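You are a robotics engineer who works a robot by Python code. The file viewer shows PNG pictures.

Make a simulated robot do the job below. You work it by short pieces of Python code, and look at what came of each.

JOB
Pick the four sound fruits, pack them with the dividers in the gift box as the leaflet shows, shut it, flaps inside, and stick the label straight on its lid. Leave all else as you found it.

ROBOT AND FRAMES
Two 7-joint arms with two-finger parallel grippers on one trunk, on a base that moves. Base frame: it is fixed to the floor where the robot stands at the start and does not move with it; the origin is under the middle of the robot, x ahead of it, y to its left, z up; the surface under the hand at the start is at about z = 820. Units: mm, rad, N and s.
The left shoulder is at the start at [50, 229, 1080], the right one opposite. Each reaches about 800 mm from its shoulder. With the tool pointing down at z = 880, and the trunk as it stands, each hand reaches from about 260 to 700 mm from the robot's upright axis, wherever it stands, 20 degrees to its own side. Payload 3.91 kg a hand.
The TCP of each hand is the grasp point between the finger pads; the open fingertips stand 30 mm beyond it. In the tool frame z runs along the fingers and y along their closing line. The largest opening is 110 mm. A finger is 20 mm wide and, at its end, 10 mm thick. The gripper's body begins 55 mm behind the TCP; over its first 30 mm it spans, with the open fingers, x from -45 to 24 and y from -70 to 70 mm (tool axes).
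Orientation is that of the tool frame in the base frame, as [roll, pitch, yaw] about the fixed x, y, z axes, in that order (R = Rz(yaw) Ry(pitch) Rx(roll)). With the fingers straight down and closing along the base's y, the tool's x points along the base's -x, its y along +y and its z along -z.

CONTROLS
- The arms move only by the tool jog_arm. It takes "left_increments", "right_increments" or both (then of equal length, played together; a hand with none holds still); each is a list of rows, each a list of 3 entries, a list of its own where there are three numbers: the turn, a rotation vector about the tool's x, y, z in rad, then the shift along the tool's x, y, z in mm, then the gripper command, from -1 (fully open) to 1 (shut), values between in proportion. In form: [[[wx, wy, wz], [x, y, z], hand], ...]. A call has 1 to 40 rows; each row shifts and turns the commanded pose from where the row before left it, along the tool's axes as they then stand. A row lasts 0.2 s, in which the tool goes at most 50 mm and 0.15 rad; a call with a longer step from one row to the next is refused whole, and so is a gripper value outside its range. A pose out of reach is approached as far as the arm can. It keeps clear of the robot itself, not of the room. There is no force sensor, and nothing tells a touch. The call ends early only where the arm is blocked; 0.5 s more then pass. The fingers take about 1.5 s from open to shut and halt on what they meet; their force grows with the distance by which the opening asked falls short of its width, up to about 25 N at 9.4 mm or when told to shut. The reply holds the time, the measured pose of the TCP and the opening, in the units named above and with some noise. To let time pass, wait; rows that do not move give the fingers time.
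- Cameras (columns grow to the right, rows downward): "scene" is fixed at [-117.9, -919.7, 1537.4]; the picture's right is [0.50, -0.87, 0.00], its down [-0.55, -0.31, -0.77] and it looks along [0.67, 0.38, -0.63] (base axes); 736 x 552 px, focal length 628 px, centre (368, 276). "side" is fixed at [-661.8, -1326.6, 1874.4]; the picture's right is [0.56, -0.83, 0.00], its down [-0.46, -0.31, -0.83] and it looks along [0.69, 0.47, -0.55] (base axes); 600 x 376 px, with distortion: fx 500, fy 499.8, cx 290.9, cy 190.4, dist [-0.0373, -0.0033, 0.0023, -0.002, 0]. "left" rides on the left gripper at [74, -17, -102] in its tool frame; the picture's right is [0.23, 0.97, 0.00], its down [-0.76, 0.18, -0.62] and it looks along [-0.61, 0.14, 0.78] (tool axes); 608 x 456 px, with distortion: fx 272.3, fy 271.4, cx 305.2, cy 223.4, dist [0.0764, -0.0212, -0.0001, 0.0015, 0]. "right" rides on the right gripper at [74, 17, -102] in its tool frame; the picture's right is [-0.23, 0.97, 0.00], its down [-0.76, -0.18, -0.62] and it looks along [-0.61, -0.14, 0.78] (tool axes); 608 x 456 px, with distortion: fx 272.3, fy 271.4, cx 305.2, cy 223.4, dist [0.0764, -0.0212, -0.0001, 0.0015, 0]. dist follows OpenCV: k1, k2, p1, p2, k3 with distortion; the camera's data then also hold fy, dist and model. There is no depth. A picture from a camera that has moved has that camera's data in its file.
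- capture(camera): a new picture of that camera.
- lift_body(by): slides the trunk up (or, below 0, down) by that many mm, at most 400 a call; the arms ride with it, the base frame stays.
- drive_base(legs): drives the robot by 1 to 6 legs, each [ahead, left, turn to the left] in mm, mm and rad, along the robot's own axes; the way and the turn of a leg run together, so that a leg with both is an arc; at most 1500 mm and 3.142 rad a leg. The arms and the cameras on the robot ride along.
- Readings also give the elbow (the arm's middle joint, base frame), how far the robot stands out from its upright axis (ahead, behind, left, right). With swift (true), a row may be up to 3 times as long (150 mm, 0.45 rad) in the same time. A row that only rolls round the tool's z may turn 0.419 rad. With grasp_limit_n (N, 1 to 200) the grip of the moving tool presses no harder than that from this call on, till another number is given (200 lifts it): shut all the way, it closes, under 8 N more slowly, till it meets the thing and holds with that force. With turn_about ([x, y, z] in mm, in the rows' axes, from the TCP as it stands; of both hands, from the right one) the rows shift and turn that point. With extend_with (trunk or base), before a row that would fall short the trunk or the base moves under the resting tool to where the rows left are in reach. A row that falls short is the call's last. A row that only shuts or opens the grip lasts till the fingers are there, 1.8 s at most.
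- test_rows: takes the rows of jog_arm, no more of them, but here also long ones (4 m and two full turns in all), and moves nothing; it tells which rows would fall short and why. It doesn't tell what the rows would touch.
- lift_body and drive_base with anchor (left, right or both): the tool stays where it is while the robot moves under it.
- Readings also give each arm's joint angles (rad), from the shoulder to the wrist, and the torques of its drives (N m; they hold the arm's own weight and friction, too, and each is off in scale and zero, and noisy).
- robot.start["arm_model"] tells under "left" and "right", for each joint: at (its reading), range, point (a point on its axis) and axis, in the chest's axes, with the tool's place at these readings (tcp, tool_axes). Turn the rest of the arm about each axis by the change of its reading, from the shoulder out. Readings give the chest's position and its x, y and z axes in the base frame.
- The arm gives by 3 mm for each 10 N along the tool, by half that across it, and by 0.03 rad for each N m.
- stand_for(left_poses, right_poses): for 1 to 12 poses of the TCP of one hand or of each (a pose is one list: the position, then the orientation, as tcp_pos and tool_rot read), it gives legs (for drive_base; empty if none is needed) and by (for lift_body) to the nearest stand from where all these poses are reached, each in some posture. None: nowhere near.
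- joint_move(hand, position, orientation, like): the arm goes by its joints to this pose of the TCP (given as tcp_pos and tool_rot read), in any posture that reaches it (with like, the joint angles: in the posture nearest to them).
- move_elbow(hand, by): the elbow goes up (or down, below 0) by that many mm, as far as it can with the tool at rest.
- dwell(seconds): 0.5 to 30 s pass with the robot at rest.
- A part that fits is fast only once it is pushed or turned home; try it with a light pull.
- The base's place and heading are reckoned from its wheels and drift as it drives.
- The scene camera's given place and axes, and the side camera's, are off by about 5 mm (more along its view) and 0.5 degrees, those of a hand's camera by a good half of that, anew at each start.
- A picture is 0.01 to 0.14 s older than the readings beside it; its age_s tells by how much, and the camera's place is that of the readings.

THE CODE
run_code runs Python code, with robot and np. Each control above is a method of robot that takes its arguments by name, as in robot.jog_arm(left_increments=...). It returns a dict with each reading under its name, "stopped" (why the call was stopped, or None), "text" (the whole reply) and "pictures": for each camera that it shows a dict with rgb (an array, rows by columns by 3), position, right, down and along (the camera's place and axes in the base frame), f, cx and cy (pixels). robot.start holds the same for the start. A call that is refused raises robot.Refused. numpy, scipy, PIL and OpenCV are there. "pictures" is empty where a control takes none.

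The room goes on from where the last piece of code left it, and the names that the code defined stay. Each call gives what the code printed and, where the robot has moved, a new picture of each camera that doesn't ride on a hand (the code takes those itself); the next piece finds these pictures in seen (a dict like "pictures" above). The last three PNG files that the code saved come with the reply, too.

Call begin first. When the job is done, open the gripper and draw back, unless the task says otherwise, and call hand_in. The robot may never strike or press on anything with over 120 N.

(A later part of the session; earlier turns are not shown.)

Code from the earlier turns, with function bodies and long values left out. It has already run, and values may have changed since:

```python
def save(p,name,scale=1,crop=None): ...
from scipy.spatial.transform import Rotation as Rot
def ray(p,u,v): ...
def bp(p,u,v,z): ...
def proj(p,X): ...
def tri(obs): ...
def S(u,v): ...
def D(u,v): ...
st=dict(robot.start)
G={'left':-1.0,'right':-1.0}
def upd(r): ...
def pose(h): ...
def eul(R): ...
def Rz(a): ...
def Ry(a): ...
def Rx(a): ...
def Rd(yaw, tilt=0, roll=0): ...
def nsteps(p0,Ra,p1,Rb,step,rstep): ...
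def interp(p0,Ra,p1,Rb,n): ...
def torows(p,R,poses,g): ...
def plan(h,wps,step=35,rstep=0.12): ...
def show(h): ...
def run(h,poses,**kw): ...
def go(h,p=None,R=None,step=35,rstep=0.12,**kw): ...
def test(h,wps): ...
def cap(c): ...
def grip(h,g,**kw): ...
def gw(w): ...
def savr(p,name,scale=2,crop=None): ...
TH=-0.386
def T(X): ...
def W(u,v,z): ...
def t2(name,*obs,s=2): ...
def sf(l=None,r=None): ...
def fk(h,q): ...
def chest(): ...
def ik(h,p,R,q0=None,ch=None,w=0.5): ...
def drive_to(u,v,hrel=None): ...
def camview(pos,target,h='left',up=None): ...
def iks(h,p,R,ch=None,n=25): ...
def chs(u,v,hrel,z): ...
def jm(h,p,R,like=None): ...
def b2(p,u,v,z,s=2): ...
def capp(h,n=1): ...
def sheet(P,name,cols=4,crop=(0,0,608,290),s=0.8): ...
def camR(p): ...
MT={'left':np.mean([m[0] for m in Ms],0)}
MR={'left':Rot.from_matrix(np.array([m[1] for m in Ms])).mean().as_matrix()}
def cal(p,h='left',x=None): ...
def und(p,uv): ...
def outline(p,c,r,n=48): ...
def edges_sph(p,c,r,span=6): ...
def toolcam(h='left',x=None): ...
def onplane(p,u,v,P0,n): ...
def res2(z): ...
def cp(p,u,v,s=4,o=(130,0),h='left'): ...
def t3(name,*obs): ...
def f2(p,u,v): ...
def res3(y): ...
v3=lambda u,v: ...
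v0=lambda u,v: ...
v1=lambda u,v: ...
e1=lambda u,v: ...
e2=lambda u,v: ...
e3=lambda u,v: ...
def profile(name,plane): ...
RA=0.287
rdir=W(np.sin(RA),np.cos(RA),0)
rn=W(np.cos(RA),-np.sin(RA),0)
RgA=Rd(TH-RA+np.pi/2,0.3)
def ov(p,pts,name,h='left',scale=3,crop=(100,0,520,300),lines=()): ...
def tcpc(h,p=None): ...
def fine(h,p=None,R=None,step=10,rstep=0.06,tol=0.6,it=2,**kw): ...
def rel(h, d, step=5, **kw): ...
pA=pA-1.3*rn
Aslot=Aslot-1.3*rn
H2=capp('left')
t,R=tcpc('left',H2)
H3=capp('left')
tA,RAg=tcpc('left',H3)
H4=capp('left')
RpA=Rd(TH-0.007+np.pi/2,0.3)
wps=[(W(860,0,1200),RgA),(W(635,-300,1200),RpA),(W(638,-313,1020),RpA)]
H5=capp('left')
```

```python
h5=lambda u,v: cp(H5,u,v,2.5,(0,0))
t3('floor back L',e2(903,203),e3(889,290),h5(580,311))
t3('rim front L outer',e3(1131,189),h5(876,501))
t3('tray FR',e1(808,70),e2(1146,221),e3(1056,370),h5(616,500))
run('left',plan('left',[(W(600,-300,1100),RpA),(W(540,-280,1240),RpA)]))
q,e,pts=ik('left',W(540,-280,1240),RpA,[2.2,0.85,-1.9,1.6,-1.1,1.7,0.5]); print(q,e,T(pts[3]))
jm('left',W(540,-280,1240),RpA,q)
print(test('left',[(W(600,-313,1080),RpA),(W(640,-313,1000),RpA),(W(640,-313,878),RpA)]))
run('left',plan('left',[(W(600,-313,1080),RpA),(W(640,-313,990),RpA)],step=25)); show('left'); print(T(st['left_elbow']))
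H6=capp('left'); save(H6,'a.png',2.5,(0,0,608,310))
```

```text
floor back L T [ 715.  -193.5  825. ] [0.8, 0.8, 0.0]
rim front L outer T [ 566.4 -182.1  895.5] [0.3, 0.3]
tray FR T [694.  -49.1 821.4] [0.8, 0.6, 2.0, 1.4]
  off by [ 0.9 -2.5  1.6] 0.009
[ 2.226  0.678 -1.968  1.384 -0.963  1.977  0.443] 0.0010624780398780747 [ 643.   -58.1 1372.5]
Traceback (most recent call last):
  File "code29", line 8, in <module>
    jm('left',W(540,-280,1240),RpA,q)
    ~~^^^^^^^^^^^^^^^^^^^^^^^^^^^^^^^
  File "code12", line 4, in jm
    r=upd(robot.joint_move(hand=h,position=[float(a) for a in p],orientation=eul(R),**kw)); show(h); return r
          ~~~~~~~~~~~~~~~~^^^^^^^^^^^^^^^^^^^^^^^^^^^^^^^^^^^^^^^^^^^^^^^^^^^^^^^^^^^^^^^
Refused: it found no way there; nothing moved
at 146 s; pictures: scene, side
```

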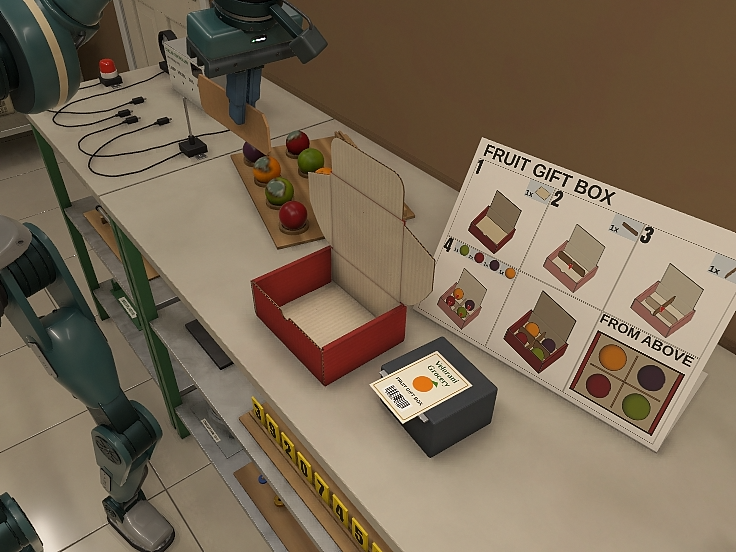

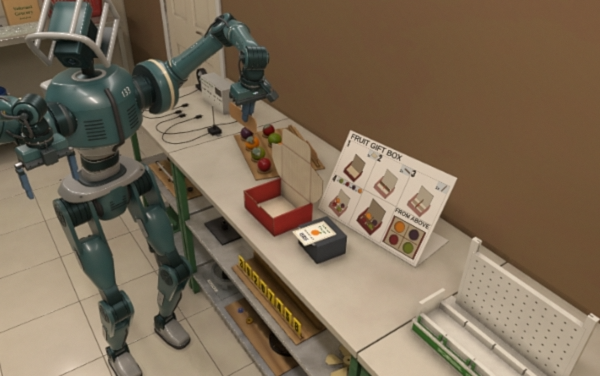

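```python
done=False
for p_,R_ in [(W(530,-240,1240),Rd(TH+1.4,0.1)),(W(520,-260,1240),Rd(TH+1.2,0.0)),(W(560,-200,1240),Rd(TH+1.2,0.0))]:
    go('left',p_,R_); show('left')
    q,e,pts=ik('left',p_,R_,[2.2,0.85,-1.75,1.7,-1.1,1.8,0.3]); print(q,e,T(pts[3]))
    try:
        jm('left',p_,R_,q); done=True; break
    except robot.Refused as ex: print(ex)
if done:
    tx=test('left',[(W(600,-313,1080),RpA),(W(640,-313,1000),RpA),(W(640,-313,878),RpA)]); print(tx)
    if 'every row' in tx:
        run('left',plan('left',[(W(600,-313,1080),RpA),(W(640,-313,990),RpA)],step=25)); show('left'); print(T(st['left_elbow']))
        H6=capp('left'); save(H6,'a.png',2.5,(0,0,608,310))
```

```text
left pos [ 400.2 -420.6 1239.4] z [ 0.051  0.079 -0.996] y [-0.845  0.534 -0.002] w 2.0 q [-0.57  2.36  0.88  1.73 -0.89  1.67  0.32] chest 1225.7
[ 2.234  0.883 -1.797  1.72  -1.069  1.888  0.462] 0.00026572657892035614 [ 681.1  -12.2 1352.6]
it found no way there; nothing moved
left pos [ 384.7 -439.2 1238.7] z [-0.003  0.007 -1.   ] y [-0.725  0.688  0.007] w 2.0 q [-0.61  2.37  0.92  1.71 -0.92  1.6   0.14] chest 1225.7
[ 2.206  0.871 -1.755  1.721 -1.121  1.811  0.275] 5.807005556097555e-05 [ 679.8  -18.2 1350. ]
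it found no way there; nothing moved
left pos [ 443.7 -394.5 1240.6] z [ 0.003  0.004 -1.   ] y [-0.729  0.685  0.001] w 2.0 q [-0.46  2.14  0.88  1.89 -0.98  1.71  0.14] chest 1225.3
[ 2.267  1.09  -1.74   1.884 -1.117  1.896  0.251] 0.00043684966915991097 [ 709.3   39.2 1325.8]
it found no way there; nothing moved
at 149 s; pictures: scene, side
```

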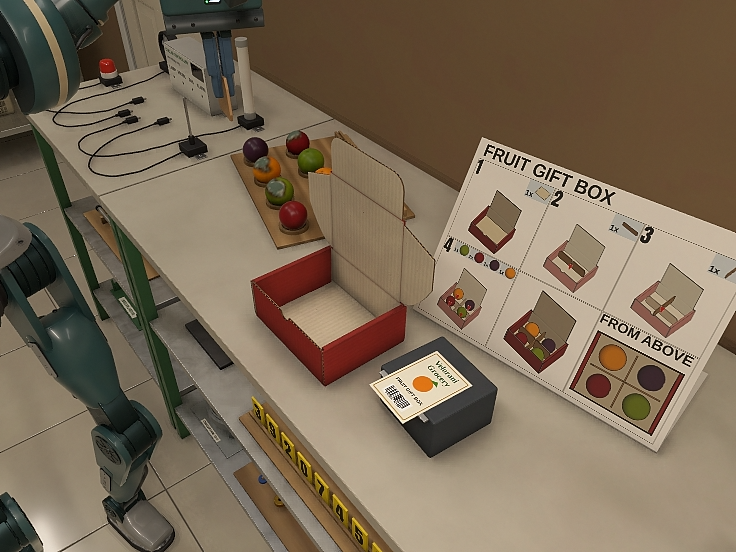

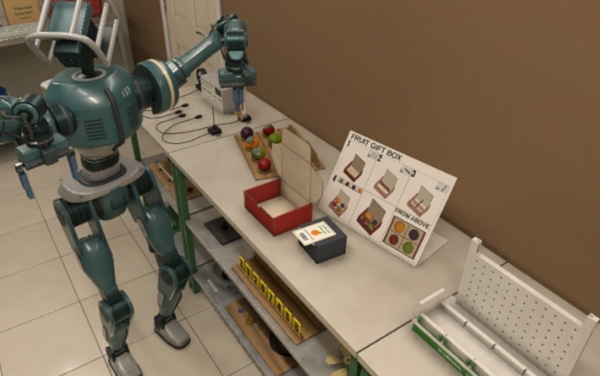

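```python
for v,hr in [(-30,-1.35),(-60,-1.35),(-60,-1.55)]:
  for cz in (1225,1120):
    ch=chs(175,v,hr,cz); print('stance',v,hr,cz)
    for nm,p,R in [('A in',W(640,-313,880),RpA),('B in',W(640,-282,890),Rd(TH,0.3)),('fruit',W(680,-325,880),Rd(TH,0.35)),('fruitF',W(605,-240,880),Rd(TH,0.2)),('B pick',W(970,-40,885),Rd(TH-RA+np.pi/2,0.3)),('plum',W(836,260,880),Rd(TH+0.3,0.3))]:
        q,e,pts=ik('left',p,R,[-0.3,2.0,0.3,1.7,-1.0,1.4,-0.5],ch); print('  ',nm,q.round(2),round(e,1),T(pts[3]))
```

```text
stance -30 -1.35 1225
   A in [-1.12  2.42  0.21  1.65 -1.    0.86  0.13] 0.0 [ 654.3 -200.  1309.6]
   B in [-1.    2.14  0.24  2.08 -1.99  0.92 -0.66] 0.0 [ 695.  -123.7 1301.7]
   fruit [-1.09  2.26  0.27  1.86 -1.88  0.84 -0.76] 0.0 [ 680.5 -159.9 1301. ]
   fruitF [-0.98  2.01  0.21  2.22 -2.08  0.94 -0.62] 0.0 [ 708.5  -88.4 1284.1]
   B pick [-0.44  1.5  -0.13  0.86 -1.54  1.2  -1.18] 0.0 [ 712.6   31.5 1194.5]
   plum [-1.12  1.74 -1.35  1.41 -1.42 -0.83 -1.32] 0.0 [ 717.8    7.2 1235.9]
stance -30 -1.35 1120
   A in [-0.8   2.3   0.23  1.78 -1.05  1.15  0.16] 0.0 [ 667.7 -138.9 1252.8]
   B in [-0.52  2.06  0.13  2.2  -1.74  1.15 -0.89] 0.0 [ 695.7  -57.4 1237.1]
   fruit [-0.7   2.17  0.21  1.99 -1.7   1.06 -0.97] 0.0 [ 685.6  -98.9 1243.6]
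   fruitF [-0.34  1.95 -0.05  2.36 -1.77  1.16 -0.86] 0.0 [ 703.5  -20.3 1219.7]
   B pick [-0.16  1.9  -0.78  1.03 -1.02  1.12 -1.26] 0.0 [ 706.5    9.4 1202.3]
   plum [-0.71  1.93 -1.89  1.54 -1.57 -0.97 -1.24] 0.0 [ 710.9  -17.  1193.8]
stance -60 -1.35 1225
   A in [-1.08  2.29  0.23  1.76 -1.17  0.89  0.22] 0.0 [ 675.8 -196.9 1305.3]
   B in [-0.93  2.03  0.17  2.16 -2.09  0.98 -0.66] 0.0 [ 706.2 -119.9 1293.2]
   fruit [-1.04  2.16  0.22  1.95 -1.98  0.88 -0.73] 0.0 [ 693.4 -161.2 1298.1]
   fruitF [-0.88  1.87  0.09  2.29 -2.18  1.01 -0.66] 0.0 [ 716.5  -75.7 1269. ]
   B pick [-0.57  1.68 -0.46  0.89 -1.06  0.98 -1.28] 0.0 [ 717.2  -18.2 1235.5]
   plum [-1.12  1.66 -1.39  1.32 -1.45 -0.86 -1.29] 0.0 [ 714.4    0.7 1225.3]
stance -60 -1.35 1120
   A in [-0.71  2.22  0.17  1.89 -1.13  1.15  0.2 ] 0.0 [ 679.1 -139.4 1251.4]
   B in [-0.34  2.   -0.06  2.29 -1.8   1.17 -0.89] 0.0 [ 698.7  -56.1 1233.2]
   fruit [-0.58  2.07  0.11  2.09 -1.77  1.1  -0.96] 0.0 [ 695.3  -95.9 1235.7]
   fruitF [-0.17  2.05 -0.31  2.44 -1.8   1.03 -0.83] 0.0 [ 689.2  -39.  1253.6]
   B pick [-0.1   1.93 -0.94  1.05 -0.93  1.06 -1.33] 0.0 [ 703.   -14.  1211.2]
   plum [-1.12  1.81 -1.7   1.45 -1.42 -1.16 -1.22] 0.0 [ 718.3  -38.  1145.7]
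stance -60 -1.55 1225
   A in [-0.34  1.48 -0.14  1.89 -1.72  1.43  0.31] 0.0 [ 713.6 -107.  1188.9]
   B in [-0.39  1.97 -0.54  2.27 -2.22  0.86 -0.53] 0.0 [ 696.1 -156.6 1320.7]
   fruit [-0.52  1.89 -0.33  2.07 -2.12  0.91 -0.71] 0.0 [ 702.6 -160.8 1294.6]
   fruitF [-0.34  1.97 -0.71  2.38 -2.37  0.77 -0.4 ] 0.0 [ 696.8 -149.4 1321.9]
   B pick [-0.52  1.72 -1.23  0.86 -0.16  0.78 -1.71] 0.0 [ 714.6 -119.  1246.5]
   plum [-1.12  1.34 -1.57  1.11 -1.37 -1.   -1.19] 0.0 [ 700.5  -17.8 1185.9]
stance -60 -1.55 1120
   A in [-0.24  2.13 -0.4   2.02 -1.16  1.08  0.19] 0.0 [ 672.7 -154.7 1269.6]
   B in [ 0.    2.28 -0.7   2.41 -1.81  0.8  -0.81] 0.0 [ 648.4 -114.7 1312.8]
   fruit [-0.12  2.19 -0.57  2.21 -1.78  0.86 -0.9 ] 0.0 [ 664.6 -136.9 1287.7]
   fruitF [ 0.04  2.32 -0.83  2.48 -1.76  0.67 -0.87] 13.1 [ 642.2 -105.9 1320.6]
   B pick [ 0.24  1.98 -1.62  1.02 -0.61  0.94 -1.55] 0.0 [ 697.   -73.2 1221. ]
   plum [-1.12  1.45 -1.89  1.26 -1.28 -1.31 -1.14] 0.0 [ 709.3  -45.5 1101.4]
at 149 s; pictures: none, as the robot has not moved
```

```python
r=drive_to(174,-30); print(r['stopped'])
go('left',W(560,-330,1200),Rd(TH+0.8,0.15))
upd(robot.lift_body(by=-85)); show('left')
go('left',W(560,-330,1050),Rd(TH+0.5,0.1)); F1=capp('left'); show('left'); print(T(st['left_elbow']))
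go('left',W(620,-350,1030),Rd(TH+1.3,0.1)); F2=capp('left'); show('left')
save(F1,'a.png',2.5,(0,0,608,310)); save(F2,'b.png',2.5,(0,0,608,310))
```

```text
base T [167.5 -27.8   0. ] -1.349
None
left pos [ 394.4 -514.9 1116.3] z [ 0.133  0.061 -0.989] y [-0.405  0.914  0.002] w 2.0 q [-0.56  2.14  0.86  1.92 -1.09  1.74 -0.26] chest 1141.9
left pos [ 394.8 -517.6 1049.2] z [ 0.104  0.01  -0.994] y [-0.113  0.994 -0.002] w 2.0 q [-0.67  2.05  0.83  2.04 -1.25  1.58 -0.5 ] chest 1139.5
[ 687.7  -78.1 1256.9]
left pos [ 442.7 -555.6 1028.6] z [ 0.063  0.081 -0.995] y [-0.793  0.609 -0.001] w 2.0 q [-0.7   2.04  0.72  1.82 -1.23  1.56  0.05] chest 1139.5
at 157 s; pictures: scene, side, a.png, b.png
```

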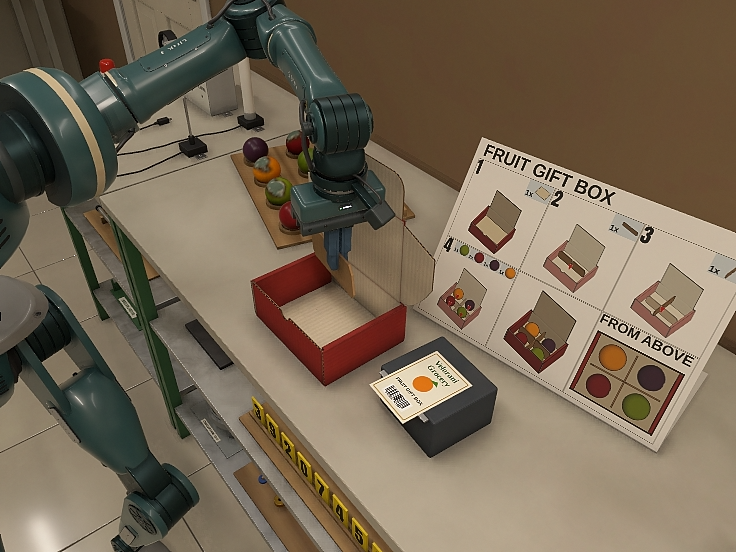

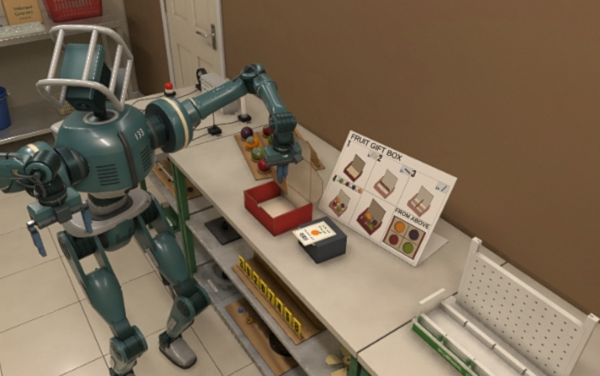

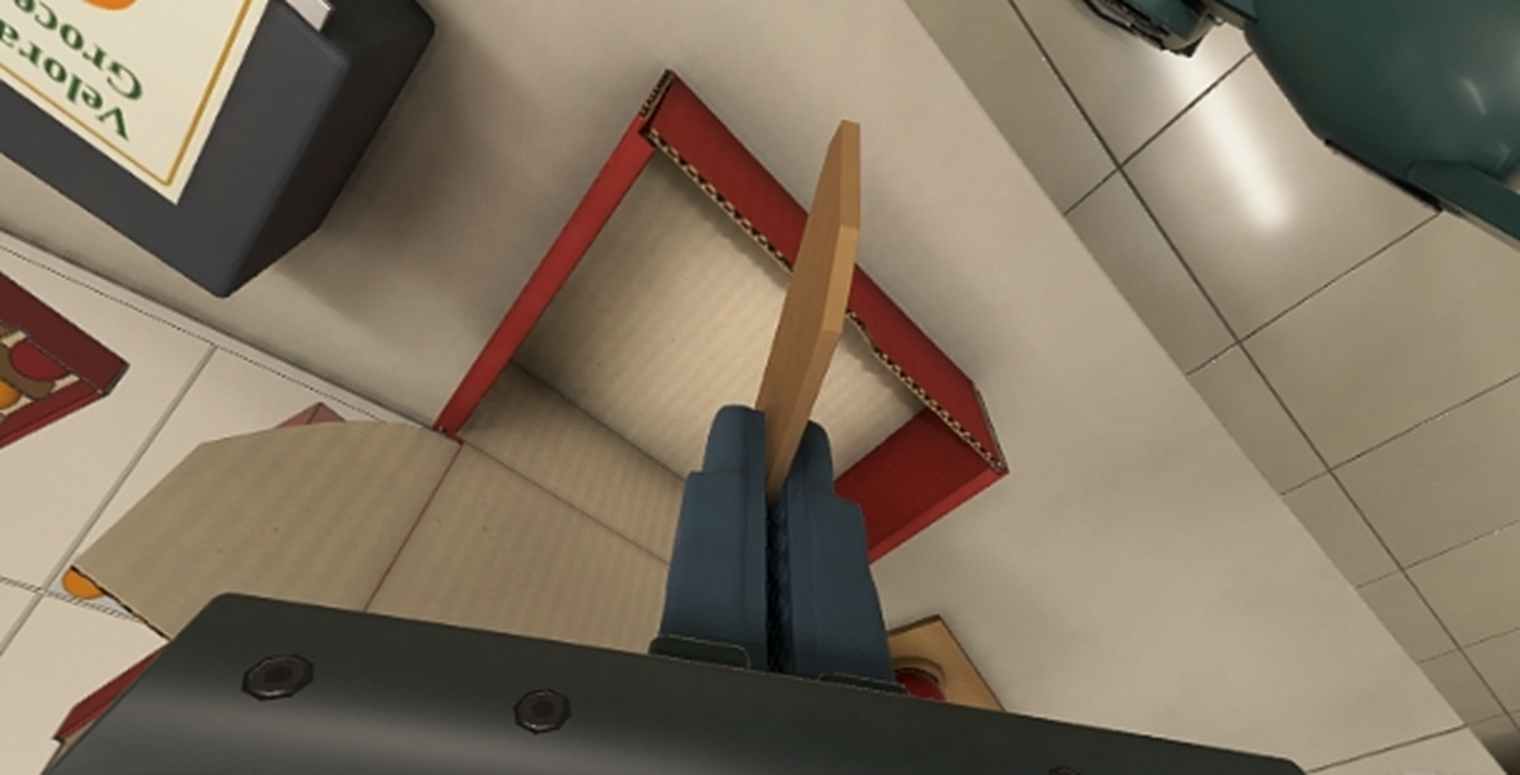

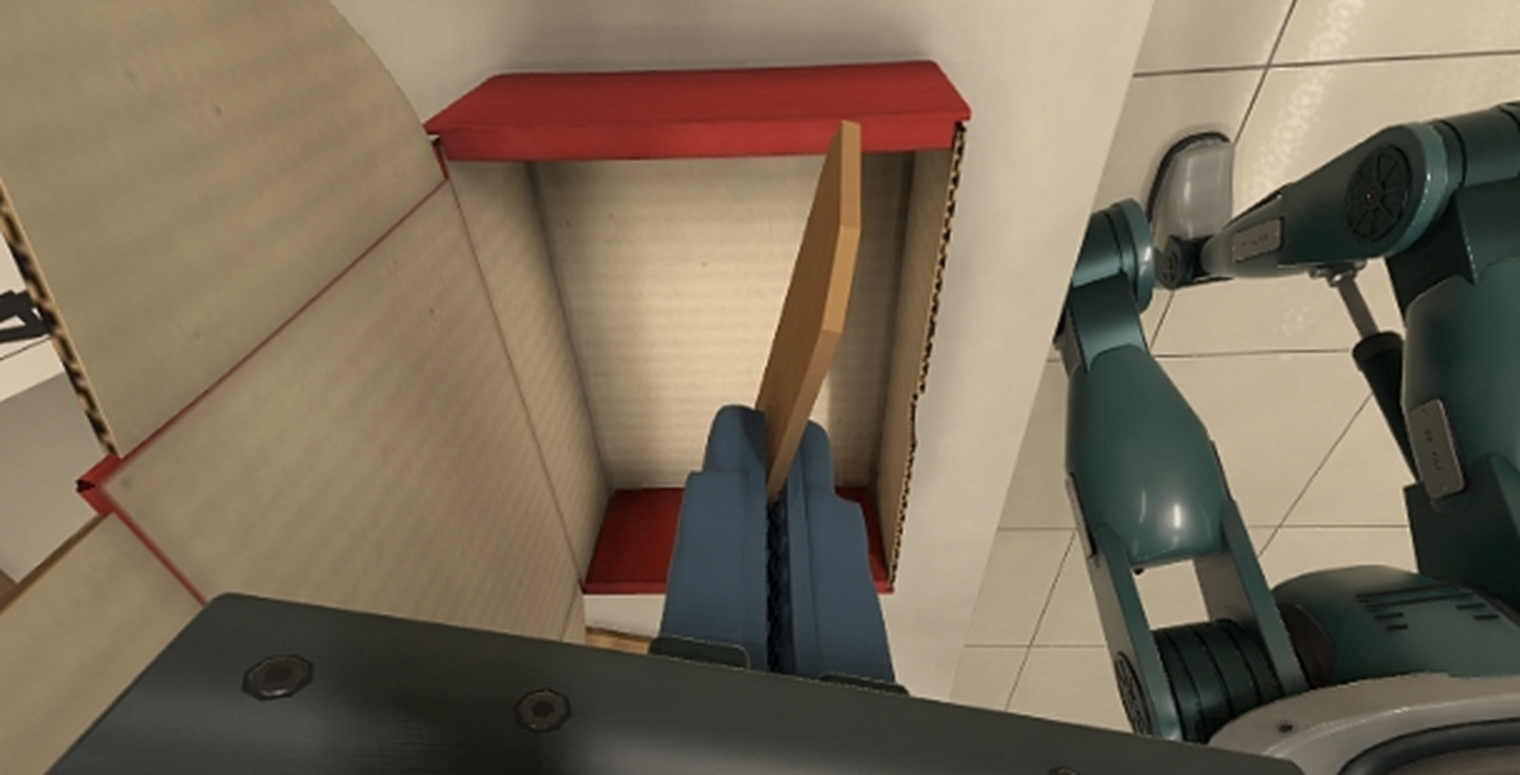

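```python
f1=lambda u,v: cp(F1,u,v,2.5,(0,0)); f2_=lambda u,v: cp(F2,u,v,2.5,(0,0))
t3('rim FR outer',f1(637,118),f2_(970,116))
t3('rim FL outer',f1(1008,471),f2_(892,592))
t3('rim BR outer',f1(434,428),f2_(424,126))
t3('foot FR',f1(669,69),f2_(932,61))
t3('floor speck',f1(673,340),f2_(705,264))
def bz(c,z): return T(bp(*c,z))
for nm,c in dict(FRo=f2_(970,116),FRi=f2_(950,148),BRi=f2_(446,161),BRo=f2_(424,126),BLo=f2_(584,594),FLo=f2_(892,592),FRo1=f1(637,118),FLo1=f1(1008,471),BRo1=f1(434,428)).items(): print(nm,bz(c,895))
for nm,c in dict(BL=f2_(613,489),FL=f2_(868,487),BR=f2_(527,163),FR=f2_(915,153)).items(): print(nm,bz(c,823.5))
t3('floor speck old',e2(875,68),e3(800,87),h5(764,43),e1(283,52))
```

```text
rim FR outer T [ 562.6 -383.3  899.7] [0.3, 0.3]
rim FL outer T [ 564.7 -184.6  895.2] [0.3, 0.3]
rim BR outer T [ 717.2 -384.6  895.7] [0.4, 0.4]
foot FR T [ 562.6 -382.8  825.5] [0.2, 0.2]
floor speck T [ 649.2 -318.   825.2] [0.0, 0.0]
FRo [ 561.7 -382.   895. ]
FRi [ 566.  -374.5  895. ]
BRi [ 714.4 -376.1  895. ]
BRo [ 717.3 -384.8  895. ]
BLo [ 718.1 -185.2  895. ]
FLo [ 564.7 -183.9  895. ]
FRo1 [ 563.8 -383.6  895. ]
FLo1 [ 564.6 -184.9  895. ]
BRo1 [ 718.1 -384.3  895. ]
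BL [ 714.5 -195.2  823.5]
FL [ 571.  -193.2  823.5]
BR [ 714.9 -356.9  823.5]
FR [ 564.6 -355.1  823.5]
floor speck old T [ 647.5 -292.4  834.1] [55.1, 23.7, 24.7, 11.0]
at 157 s; pictures: none, as the robot has not moved
```

```python
BY=0.007
bU=W(np.cos(BY),-np.sin(BY),0); bV=W(np.sin(BY),np.cos(BY),0)
bc=W(641,-284.3,0)
RpA=Rd(TH-BY+np.pi/2,0.3)
pp=bc-31.5*bV
go('left',pp+[0,0,1000],RpA,step=20)
fine('left',pp+[0,0,965],RpA); show('left')
H7=capp('left')
fine('left',pp+[0,0,925],RpA,it=0)
fine('left',pp+[0,0,889],RpA,it=1); show('left'); print(st['left_joint torques'],T(st['left_elbow']))
H8=capp('left'); sheet([H7,H8],'a.png',2,(100,0,500,300),2)
save(cap('scene'),'b.png',4,(230,160,440,400))
```

```text
fine err T [ 0.8 -0.9  2.8] [-0.005 -0.002 -0.   ] k 2
left pos [ 476.  -535.1  966.8] z [ 0.107  0.278 -0.955] y [-0.925  0.38   0.007] w 2.0 q [-0.81  2.04  0.62  1.76 -1.22  1.57  0.23] chest 1138.1
fine err T [ 1.5  0.2 -1.5] [ 0.001  0.004 -0.004] k 0
fine err T [-0.2  1.5  0.3] [ 0.    -0.011 -0.005] k 1
left pos [ 475.1 -533.7  890.4] z [ 0.115  0.282 -0.952] y [-0.925  0.38   0.001] w 2.0 q [-0.96  2.12  0.5   1.74 -1.24  1.33  0.22] chest 1139.2
[10.08, 5.61, 4.92, -3.01, 0.11, 0.24, -0.04] [ 688.7 -117.6 1224. ]
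at 165 s; pictures: scene, side, a.png, b.png
```

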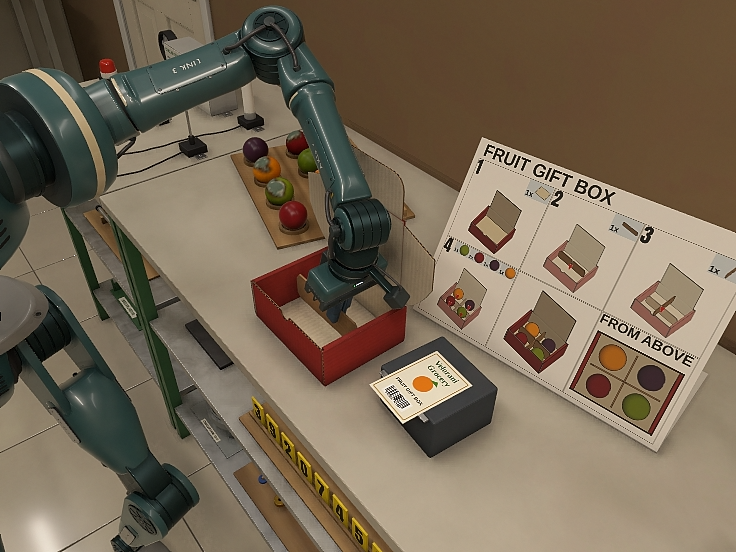

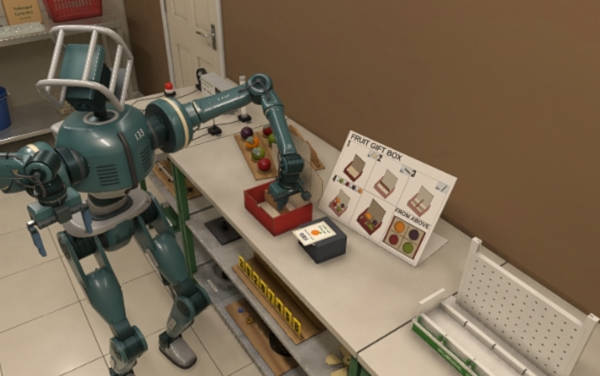

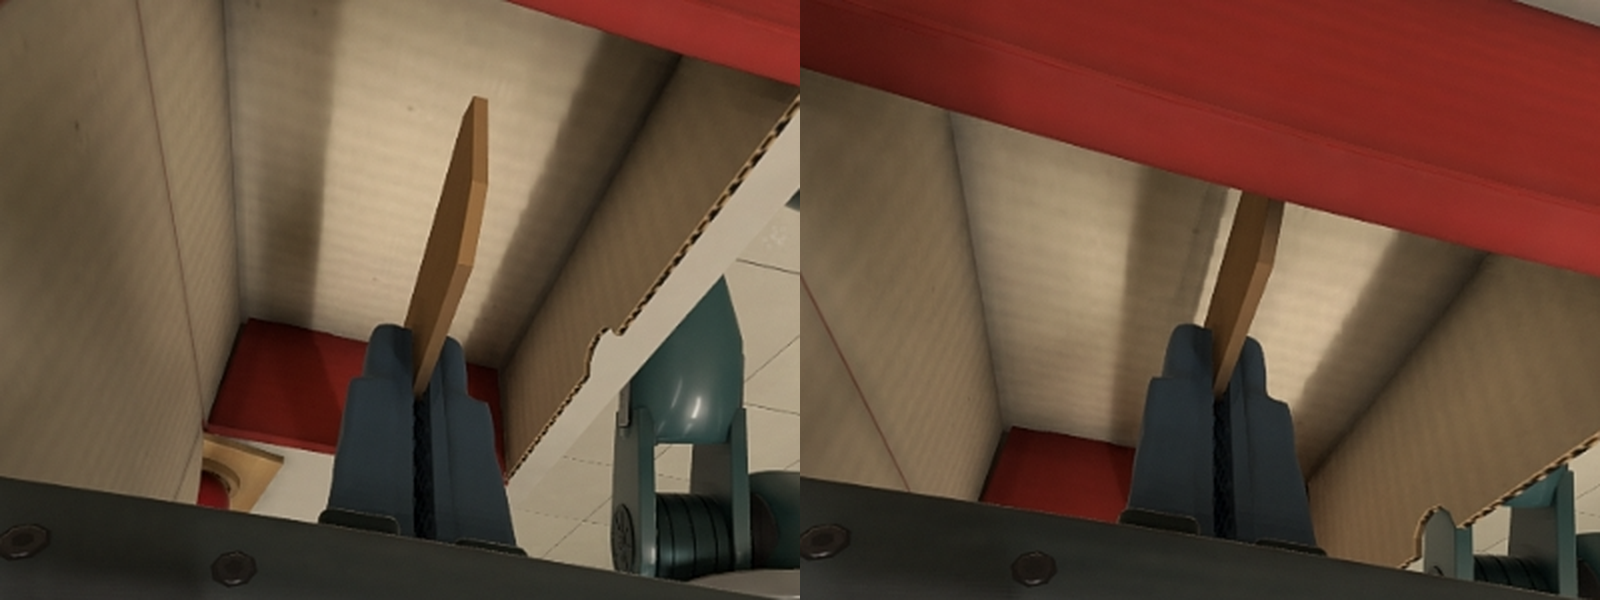

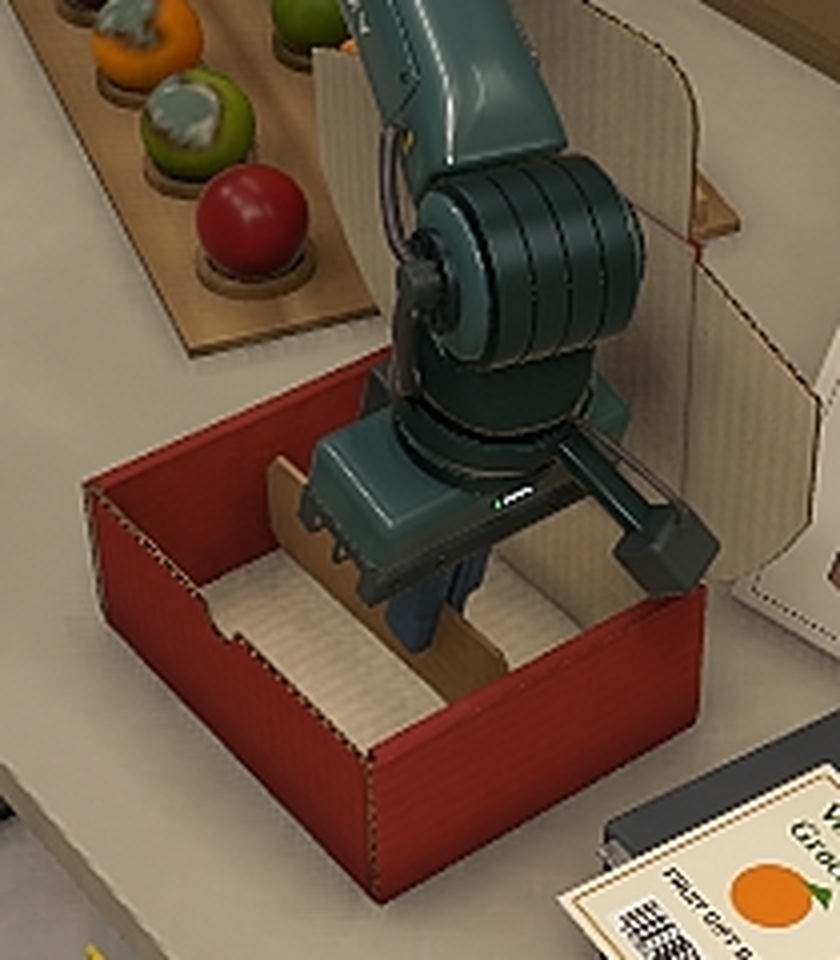

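```python
S_=[H8]
for i in range(3):
    rel('left',[0,0,-2]); S_.append(capp('left')); print(st['left_tcp_pos'],st['left_joint torques'])
sheet(S_,'a.png',4,(270,80,360,210),5)
```

```text
moved T [ 0.1 -1.8 -1.7] now [ 640.6 -316.3  887.7] rot [-0.003  0.002  0.002]
[476.6, -534.9, 887.9] [9.89, 4.96, 4.72, -2.85, 0.08, 0.2, 0.0]
moved T [ 1.2 -0.4 -1.7] now [ 641.6 -316.7  886.1] rot [ 0.001 -0.002  0.   ]
[475.7, -534.9, 885.7] [10.01, 4.88, 4.83, -2.98, 0.11, 0.2, 0.0]
moved T [ 0.3  1.  -2.4] now [ 642.  -315.7  883.8] rot [-0.001  0.     0.001]
[476.2, -535.2, 883.1] [10.22, 4.77, 4.78, -2.95, 0.1, 0.17, 0.01]
at 168 s; pictures: scene, side, a.png
```

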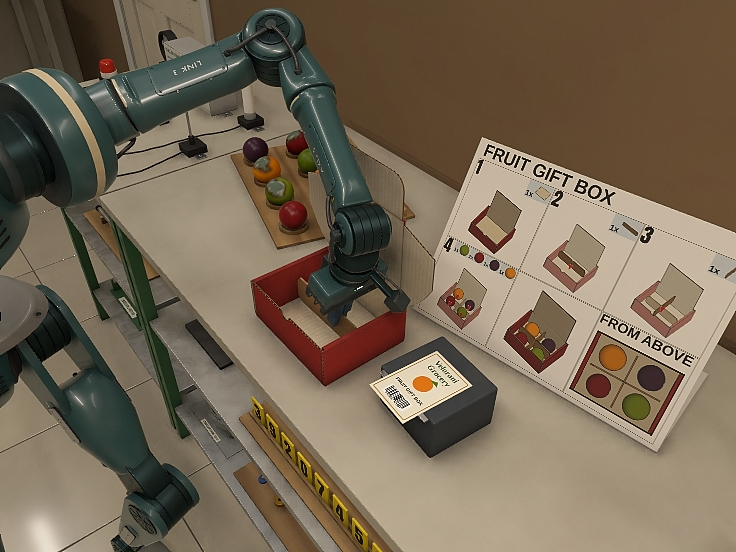

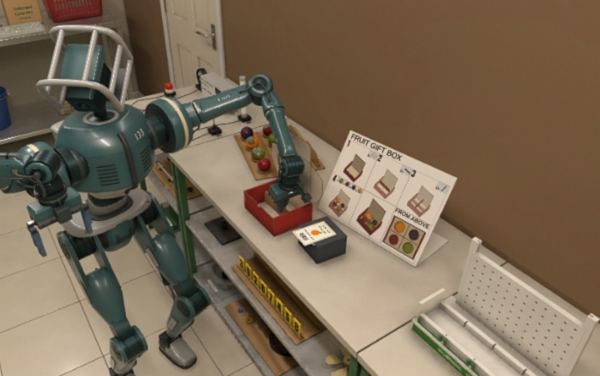

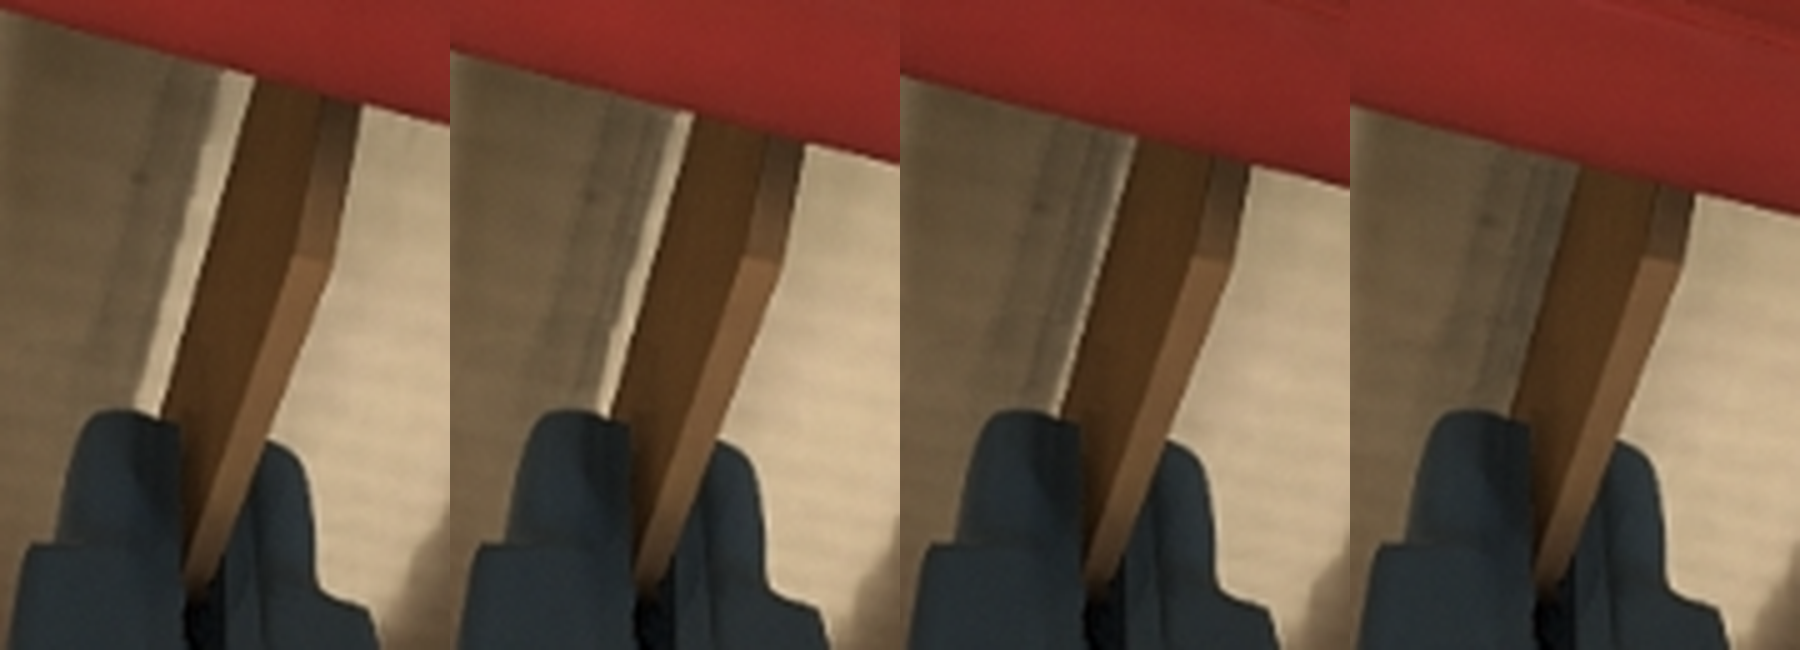

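```python
def wrench(h,dtau):
    c,C=chest(); x,X,pts,ax=fk(h,st[h+'_joint angles'])
    J=np.array([np.cross(ax[i],x-pts[i]) for i in range(7)])/1000
    f=np.linalg.lstsq(J,np.array(dtau),rcond=None)[0]
    return T(-C@f)   # force on the tool
tq0=np.array(st['left_joint torques']); S_=[S_[-1]]
for i in range(5):
    rel('left',[0,0,-1]); S_.append(capp('left')); f=wrench('left',np.array(st['left_joint torques'])-tq0); print(st['left_joint torques'],'F',f)
    if abs(f[2])>2.5: break
sheet(S_,'a.png',6,(270,80,360,210),3.3)
```

```text
moved T [ 0.3  0.8 -1.4] now [ 642.3 -315.   882.5] rot [ 0.002  0.    -0.001]
[9.85, 4.83, 4.82, -3.04, 0.1, 0.21, -0.01] F [0.1 0.4 1. ]
moved T [-0.5 -0.8 -0.6] now [ 641.7 -315.7  881.7] rot [0.001 0.    0.001]
[9.67, 4.37, 4.78, -3.08, 0.09, 0.2, 0.01] F [-0.3  0.2  1.4]
moved T [-0.5  1.2 -1.5] now [ 641.2 -314.2  880.1] rot [-0.001  0.    -0.001]
[10.27, 5.22, 4.66, -3.0, 0.11, 0.19, 0.0] F [ 0.   0.2 -0.1]
moved T [ 0.8 -0.7 -0.5] now [ 642.  -315.1  879.7] rot [ 0.001 -0.001  0.001]
[10.06, 4.82, 4.67, -2.81, 0.08, 0.19, 0.01] F [ 0.2 -0.2  0.3]
moved T [ 0.2 -0.2 -1.3] now [ 642.2 -315.3  878.3] rot [-0.002 -0.     0.001]
[9.76, 4.9, 4.47, -3.06, 0.09, 0.22, 0.0] F [-0.3  0.1  1.2]
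at 173 s; pictures: scene, side, a.png
```

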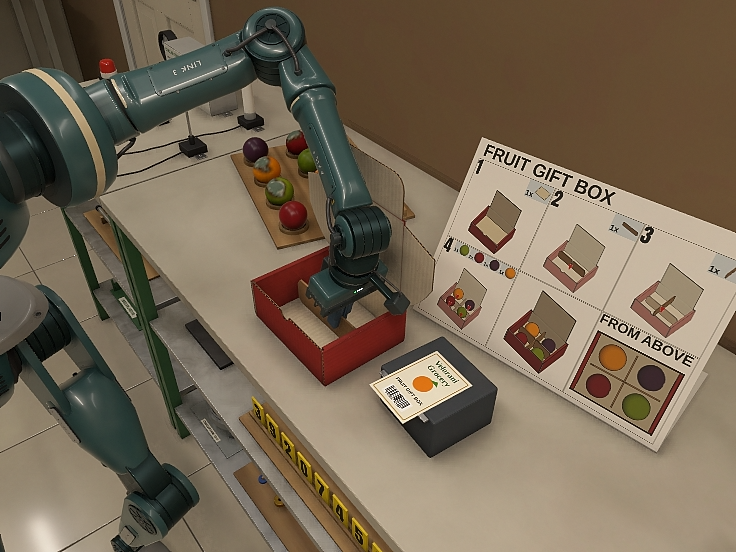

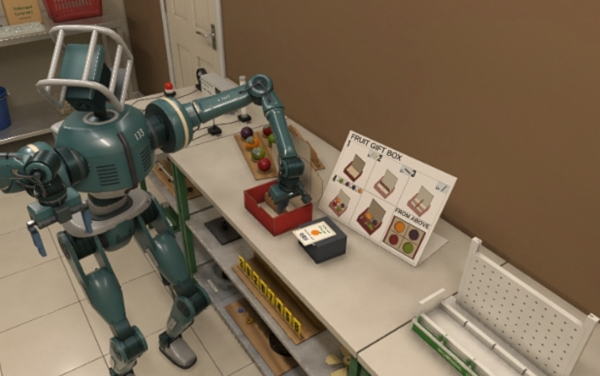

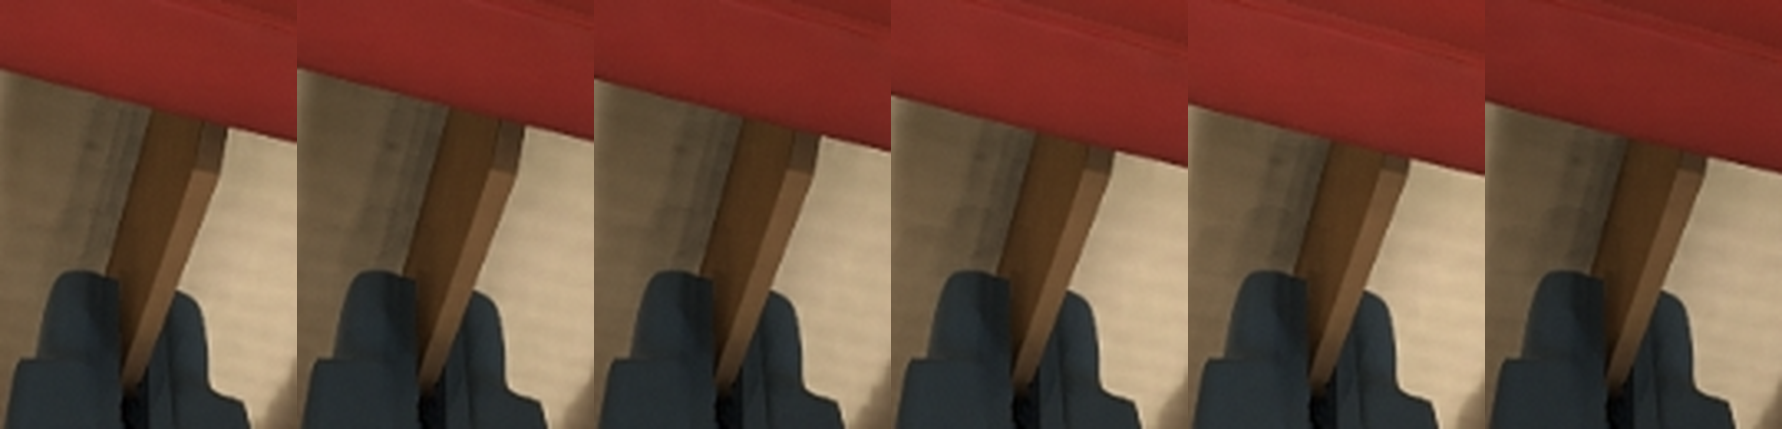

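```python
S_=[S_[-1]]
for i in range(5):
    rel('left',[0,0,-1]); S_.append(capp('left')); f=wrench('left',np.array(st['left_joint torques'])-tq0); print(st['left_joint torques'],'F',f)
    if abs(f[2])>2.5: break
sheet(S_,'a.png',6,(270,80,360,210),3.3)
```

```text
moved T [-3.   0.3 -0.4] now [ 639.3 -314.8  877.9] rot [ 0.001  0.002 -0.001]
[9.21, 4.65, 4.41, -2.66, 0.15, -0.06, -0.06] F [0.7 0.4 3.1]
at 174 s; pictures: scene, side, a.png
```

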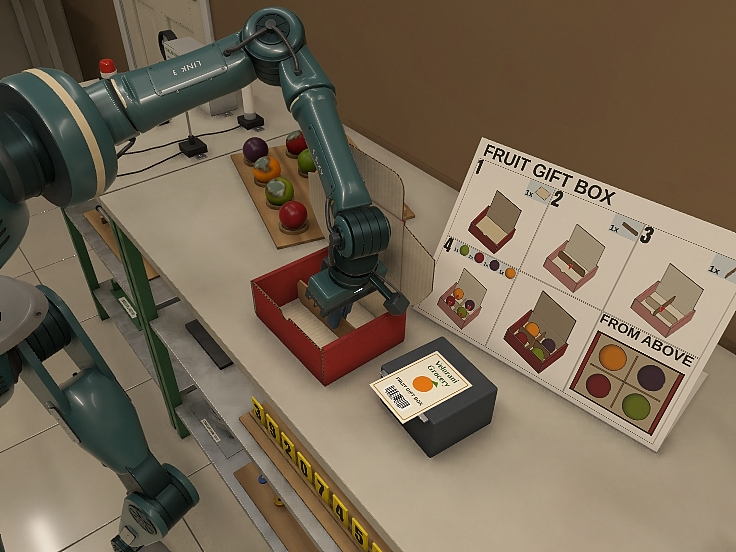

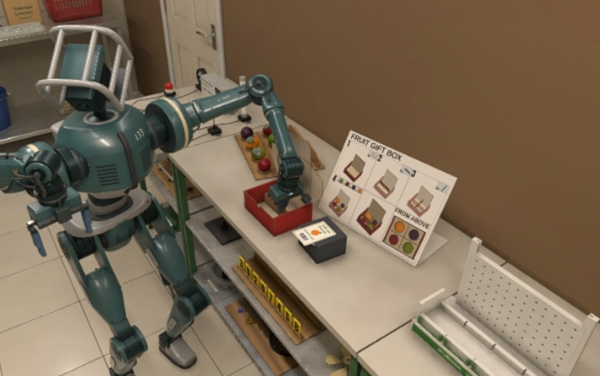

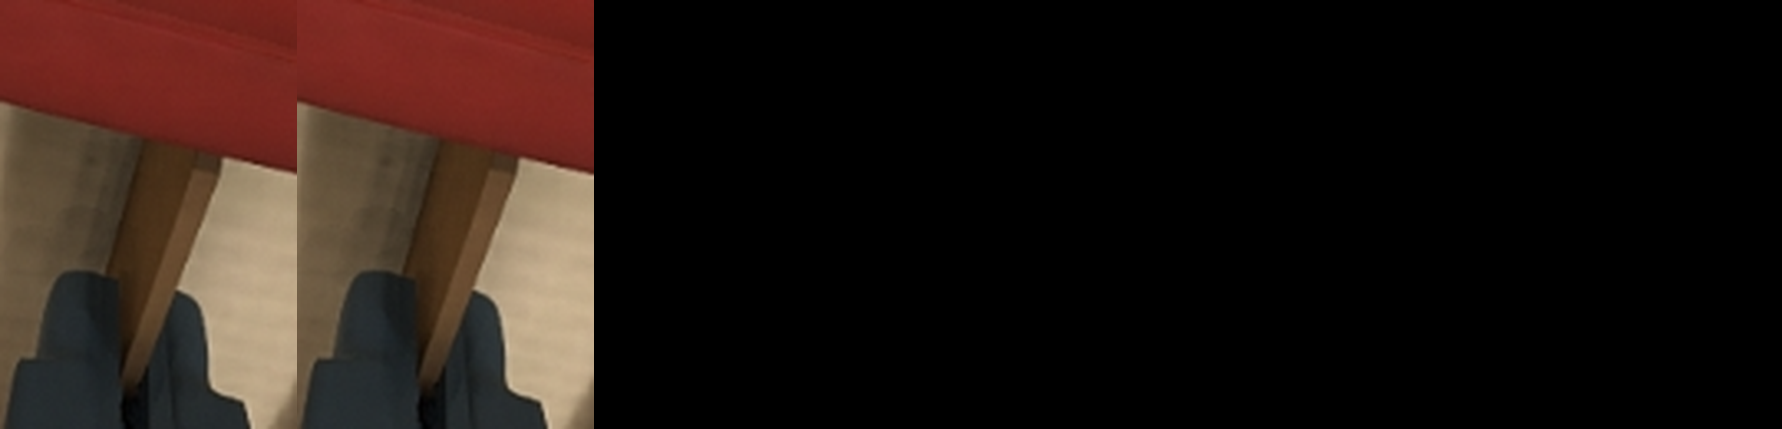

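```python
S_=[S_[-1]]
for w in (6,10,18):
    grip('left',gw(w)); S_.append(capp('left')); print(st['left_grip_width'])
sheet(S_,'a.png',4,(260,80,360,230),4.4)
```

```text
6.3
10.4
18.5
at 178 s; pictures: scene, side, a.png
```

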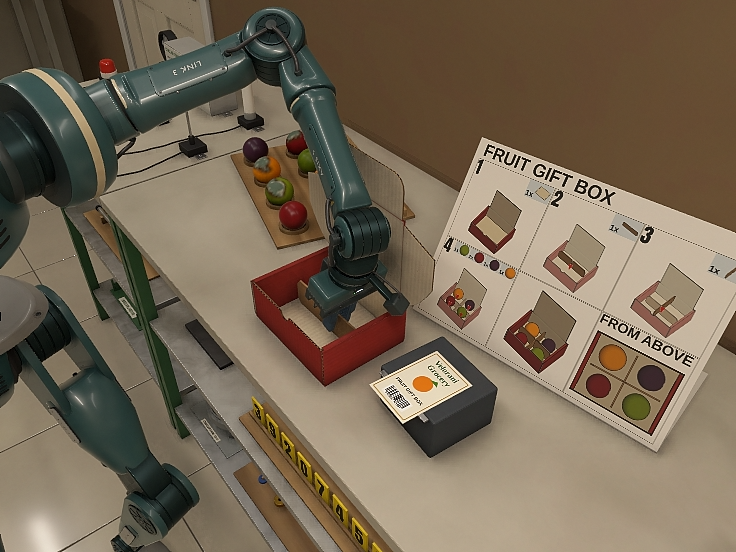

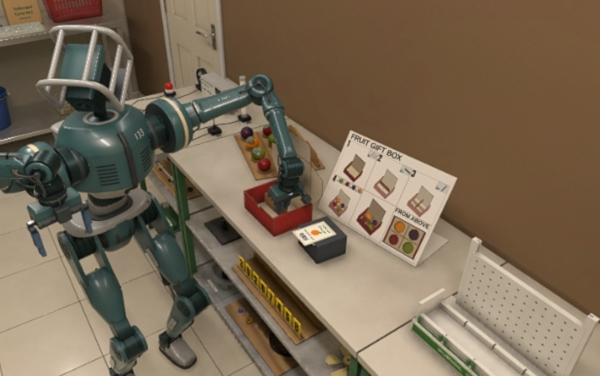

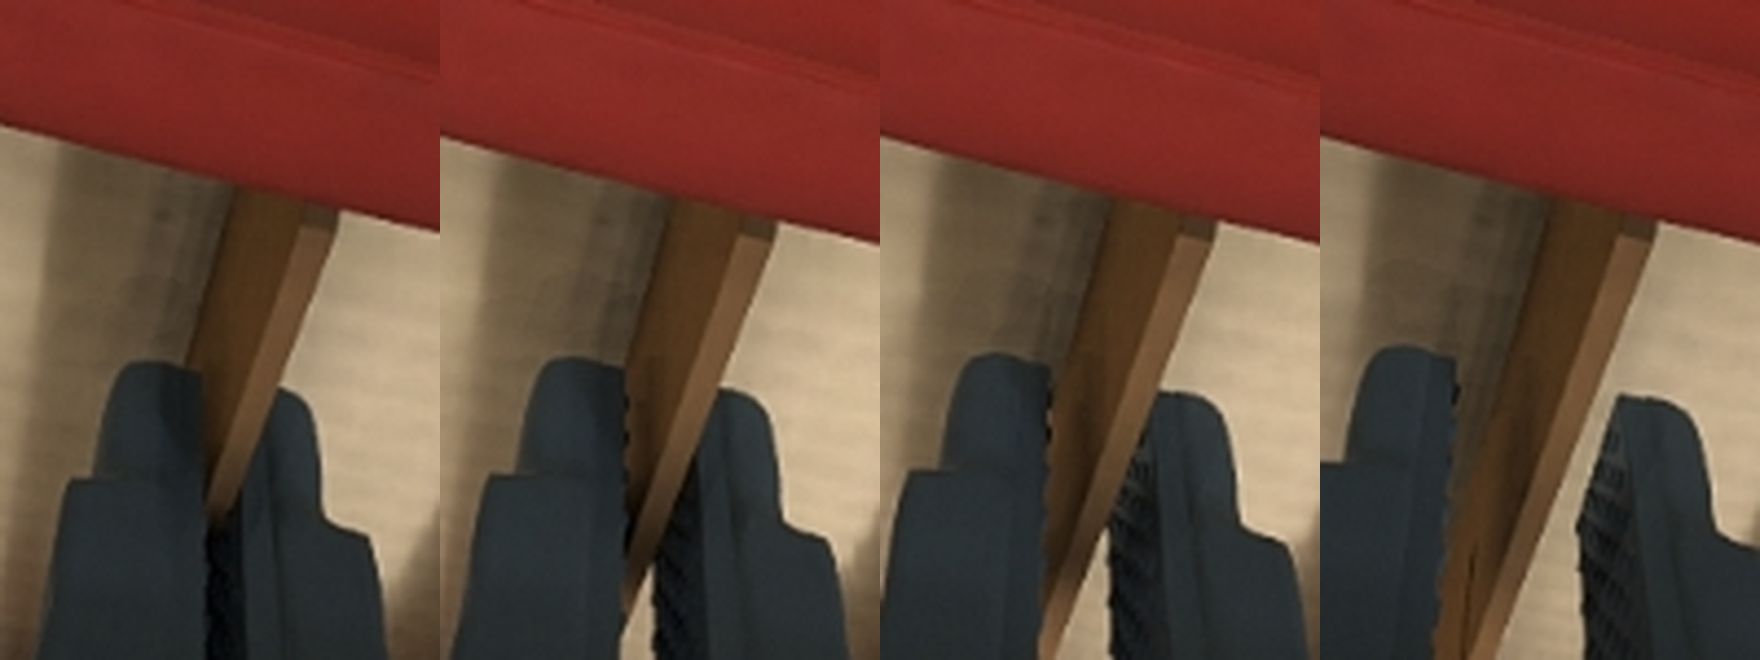

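```python
grip('left',gw(30))
rel('left',[0,0,40],step=8); rel('left',W(-10,0,70),step=20)
go('left',W(600,-300,1000),Rd(TH+0.7,0.1))
go('left',W(610,-284,970),Rd(TH,0.15)); show('left'); K1=capp('left')
save(K1,'a.png',3,(80,0,540,290))
run('left',plan('left',[(W(600,-280,1100),Rd(TH+0.4,0.0)),(W(640,-240,1180),Rd(TH+0.6,0.0)),(W(850,-100,1180),Rd(TH+0.3,0.1)),(W(900,-30,1100),Rd(TH,0.2))])); show('left')
go('left',W(945,-20,945),Rd(TH-RA,0.55)); show('left'); print(T(st['left_elbow']))
K2=capp('left'); save(K2,'b.png',4,(130,0,480,260))
```

```text
moved T [-0.1  0.3 40.7] now [ 641.3 -315.6  917.8] rot [0.001 0.001 0.001]
moved T [-10.5   1.7  69.2] now [ 630.8 -313.9  987. ] rot [0.003 0.    0.001]
left pos [ 458.7 -490.8  970.3] z [ 0.132 -0.055 -0.99 ] y [ 0.373  0.928 -0.002] w 30.4 q [-0.46  1.77  0.44  2.2  -1.57  1.51 -1.06] chest 1139.0
  off by [ 0.3 -3.5  2.1] 0.008
left pos [ 822.8 -370.1 1102.1] z [ 0.188 -0.072 -0.979] y [0.381 0.925 0.005] w 30.4 q [ 0.91  2.2  -0.96  1.44 -1.34  1.51 -2.42] chest 1140.4
  off by [-1.9  0.7 -3.6] 0.007
left pos [ 866.  -373.6  941.4] z [ 0.405 -0.331 -0.853] y [ 0.627  0.779 -0.005] w 30.4 q [ 1.17  2.21 -1.6   1.62 -1.66  0.72 -2.52] chest 1141.3
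[ 625.   178.3 1208.9]
at 191 s; pictures: scene, side, a.png, b.png
```

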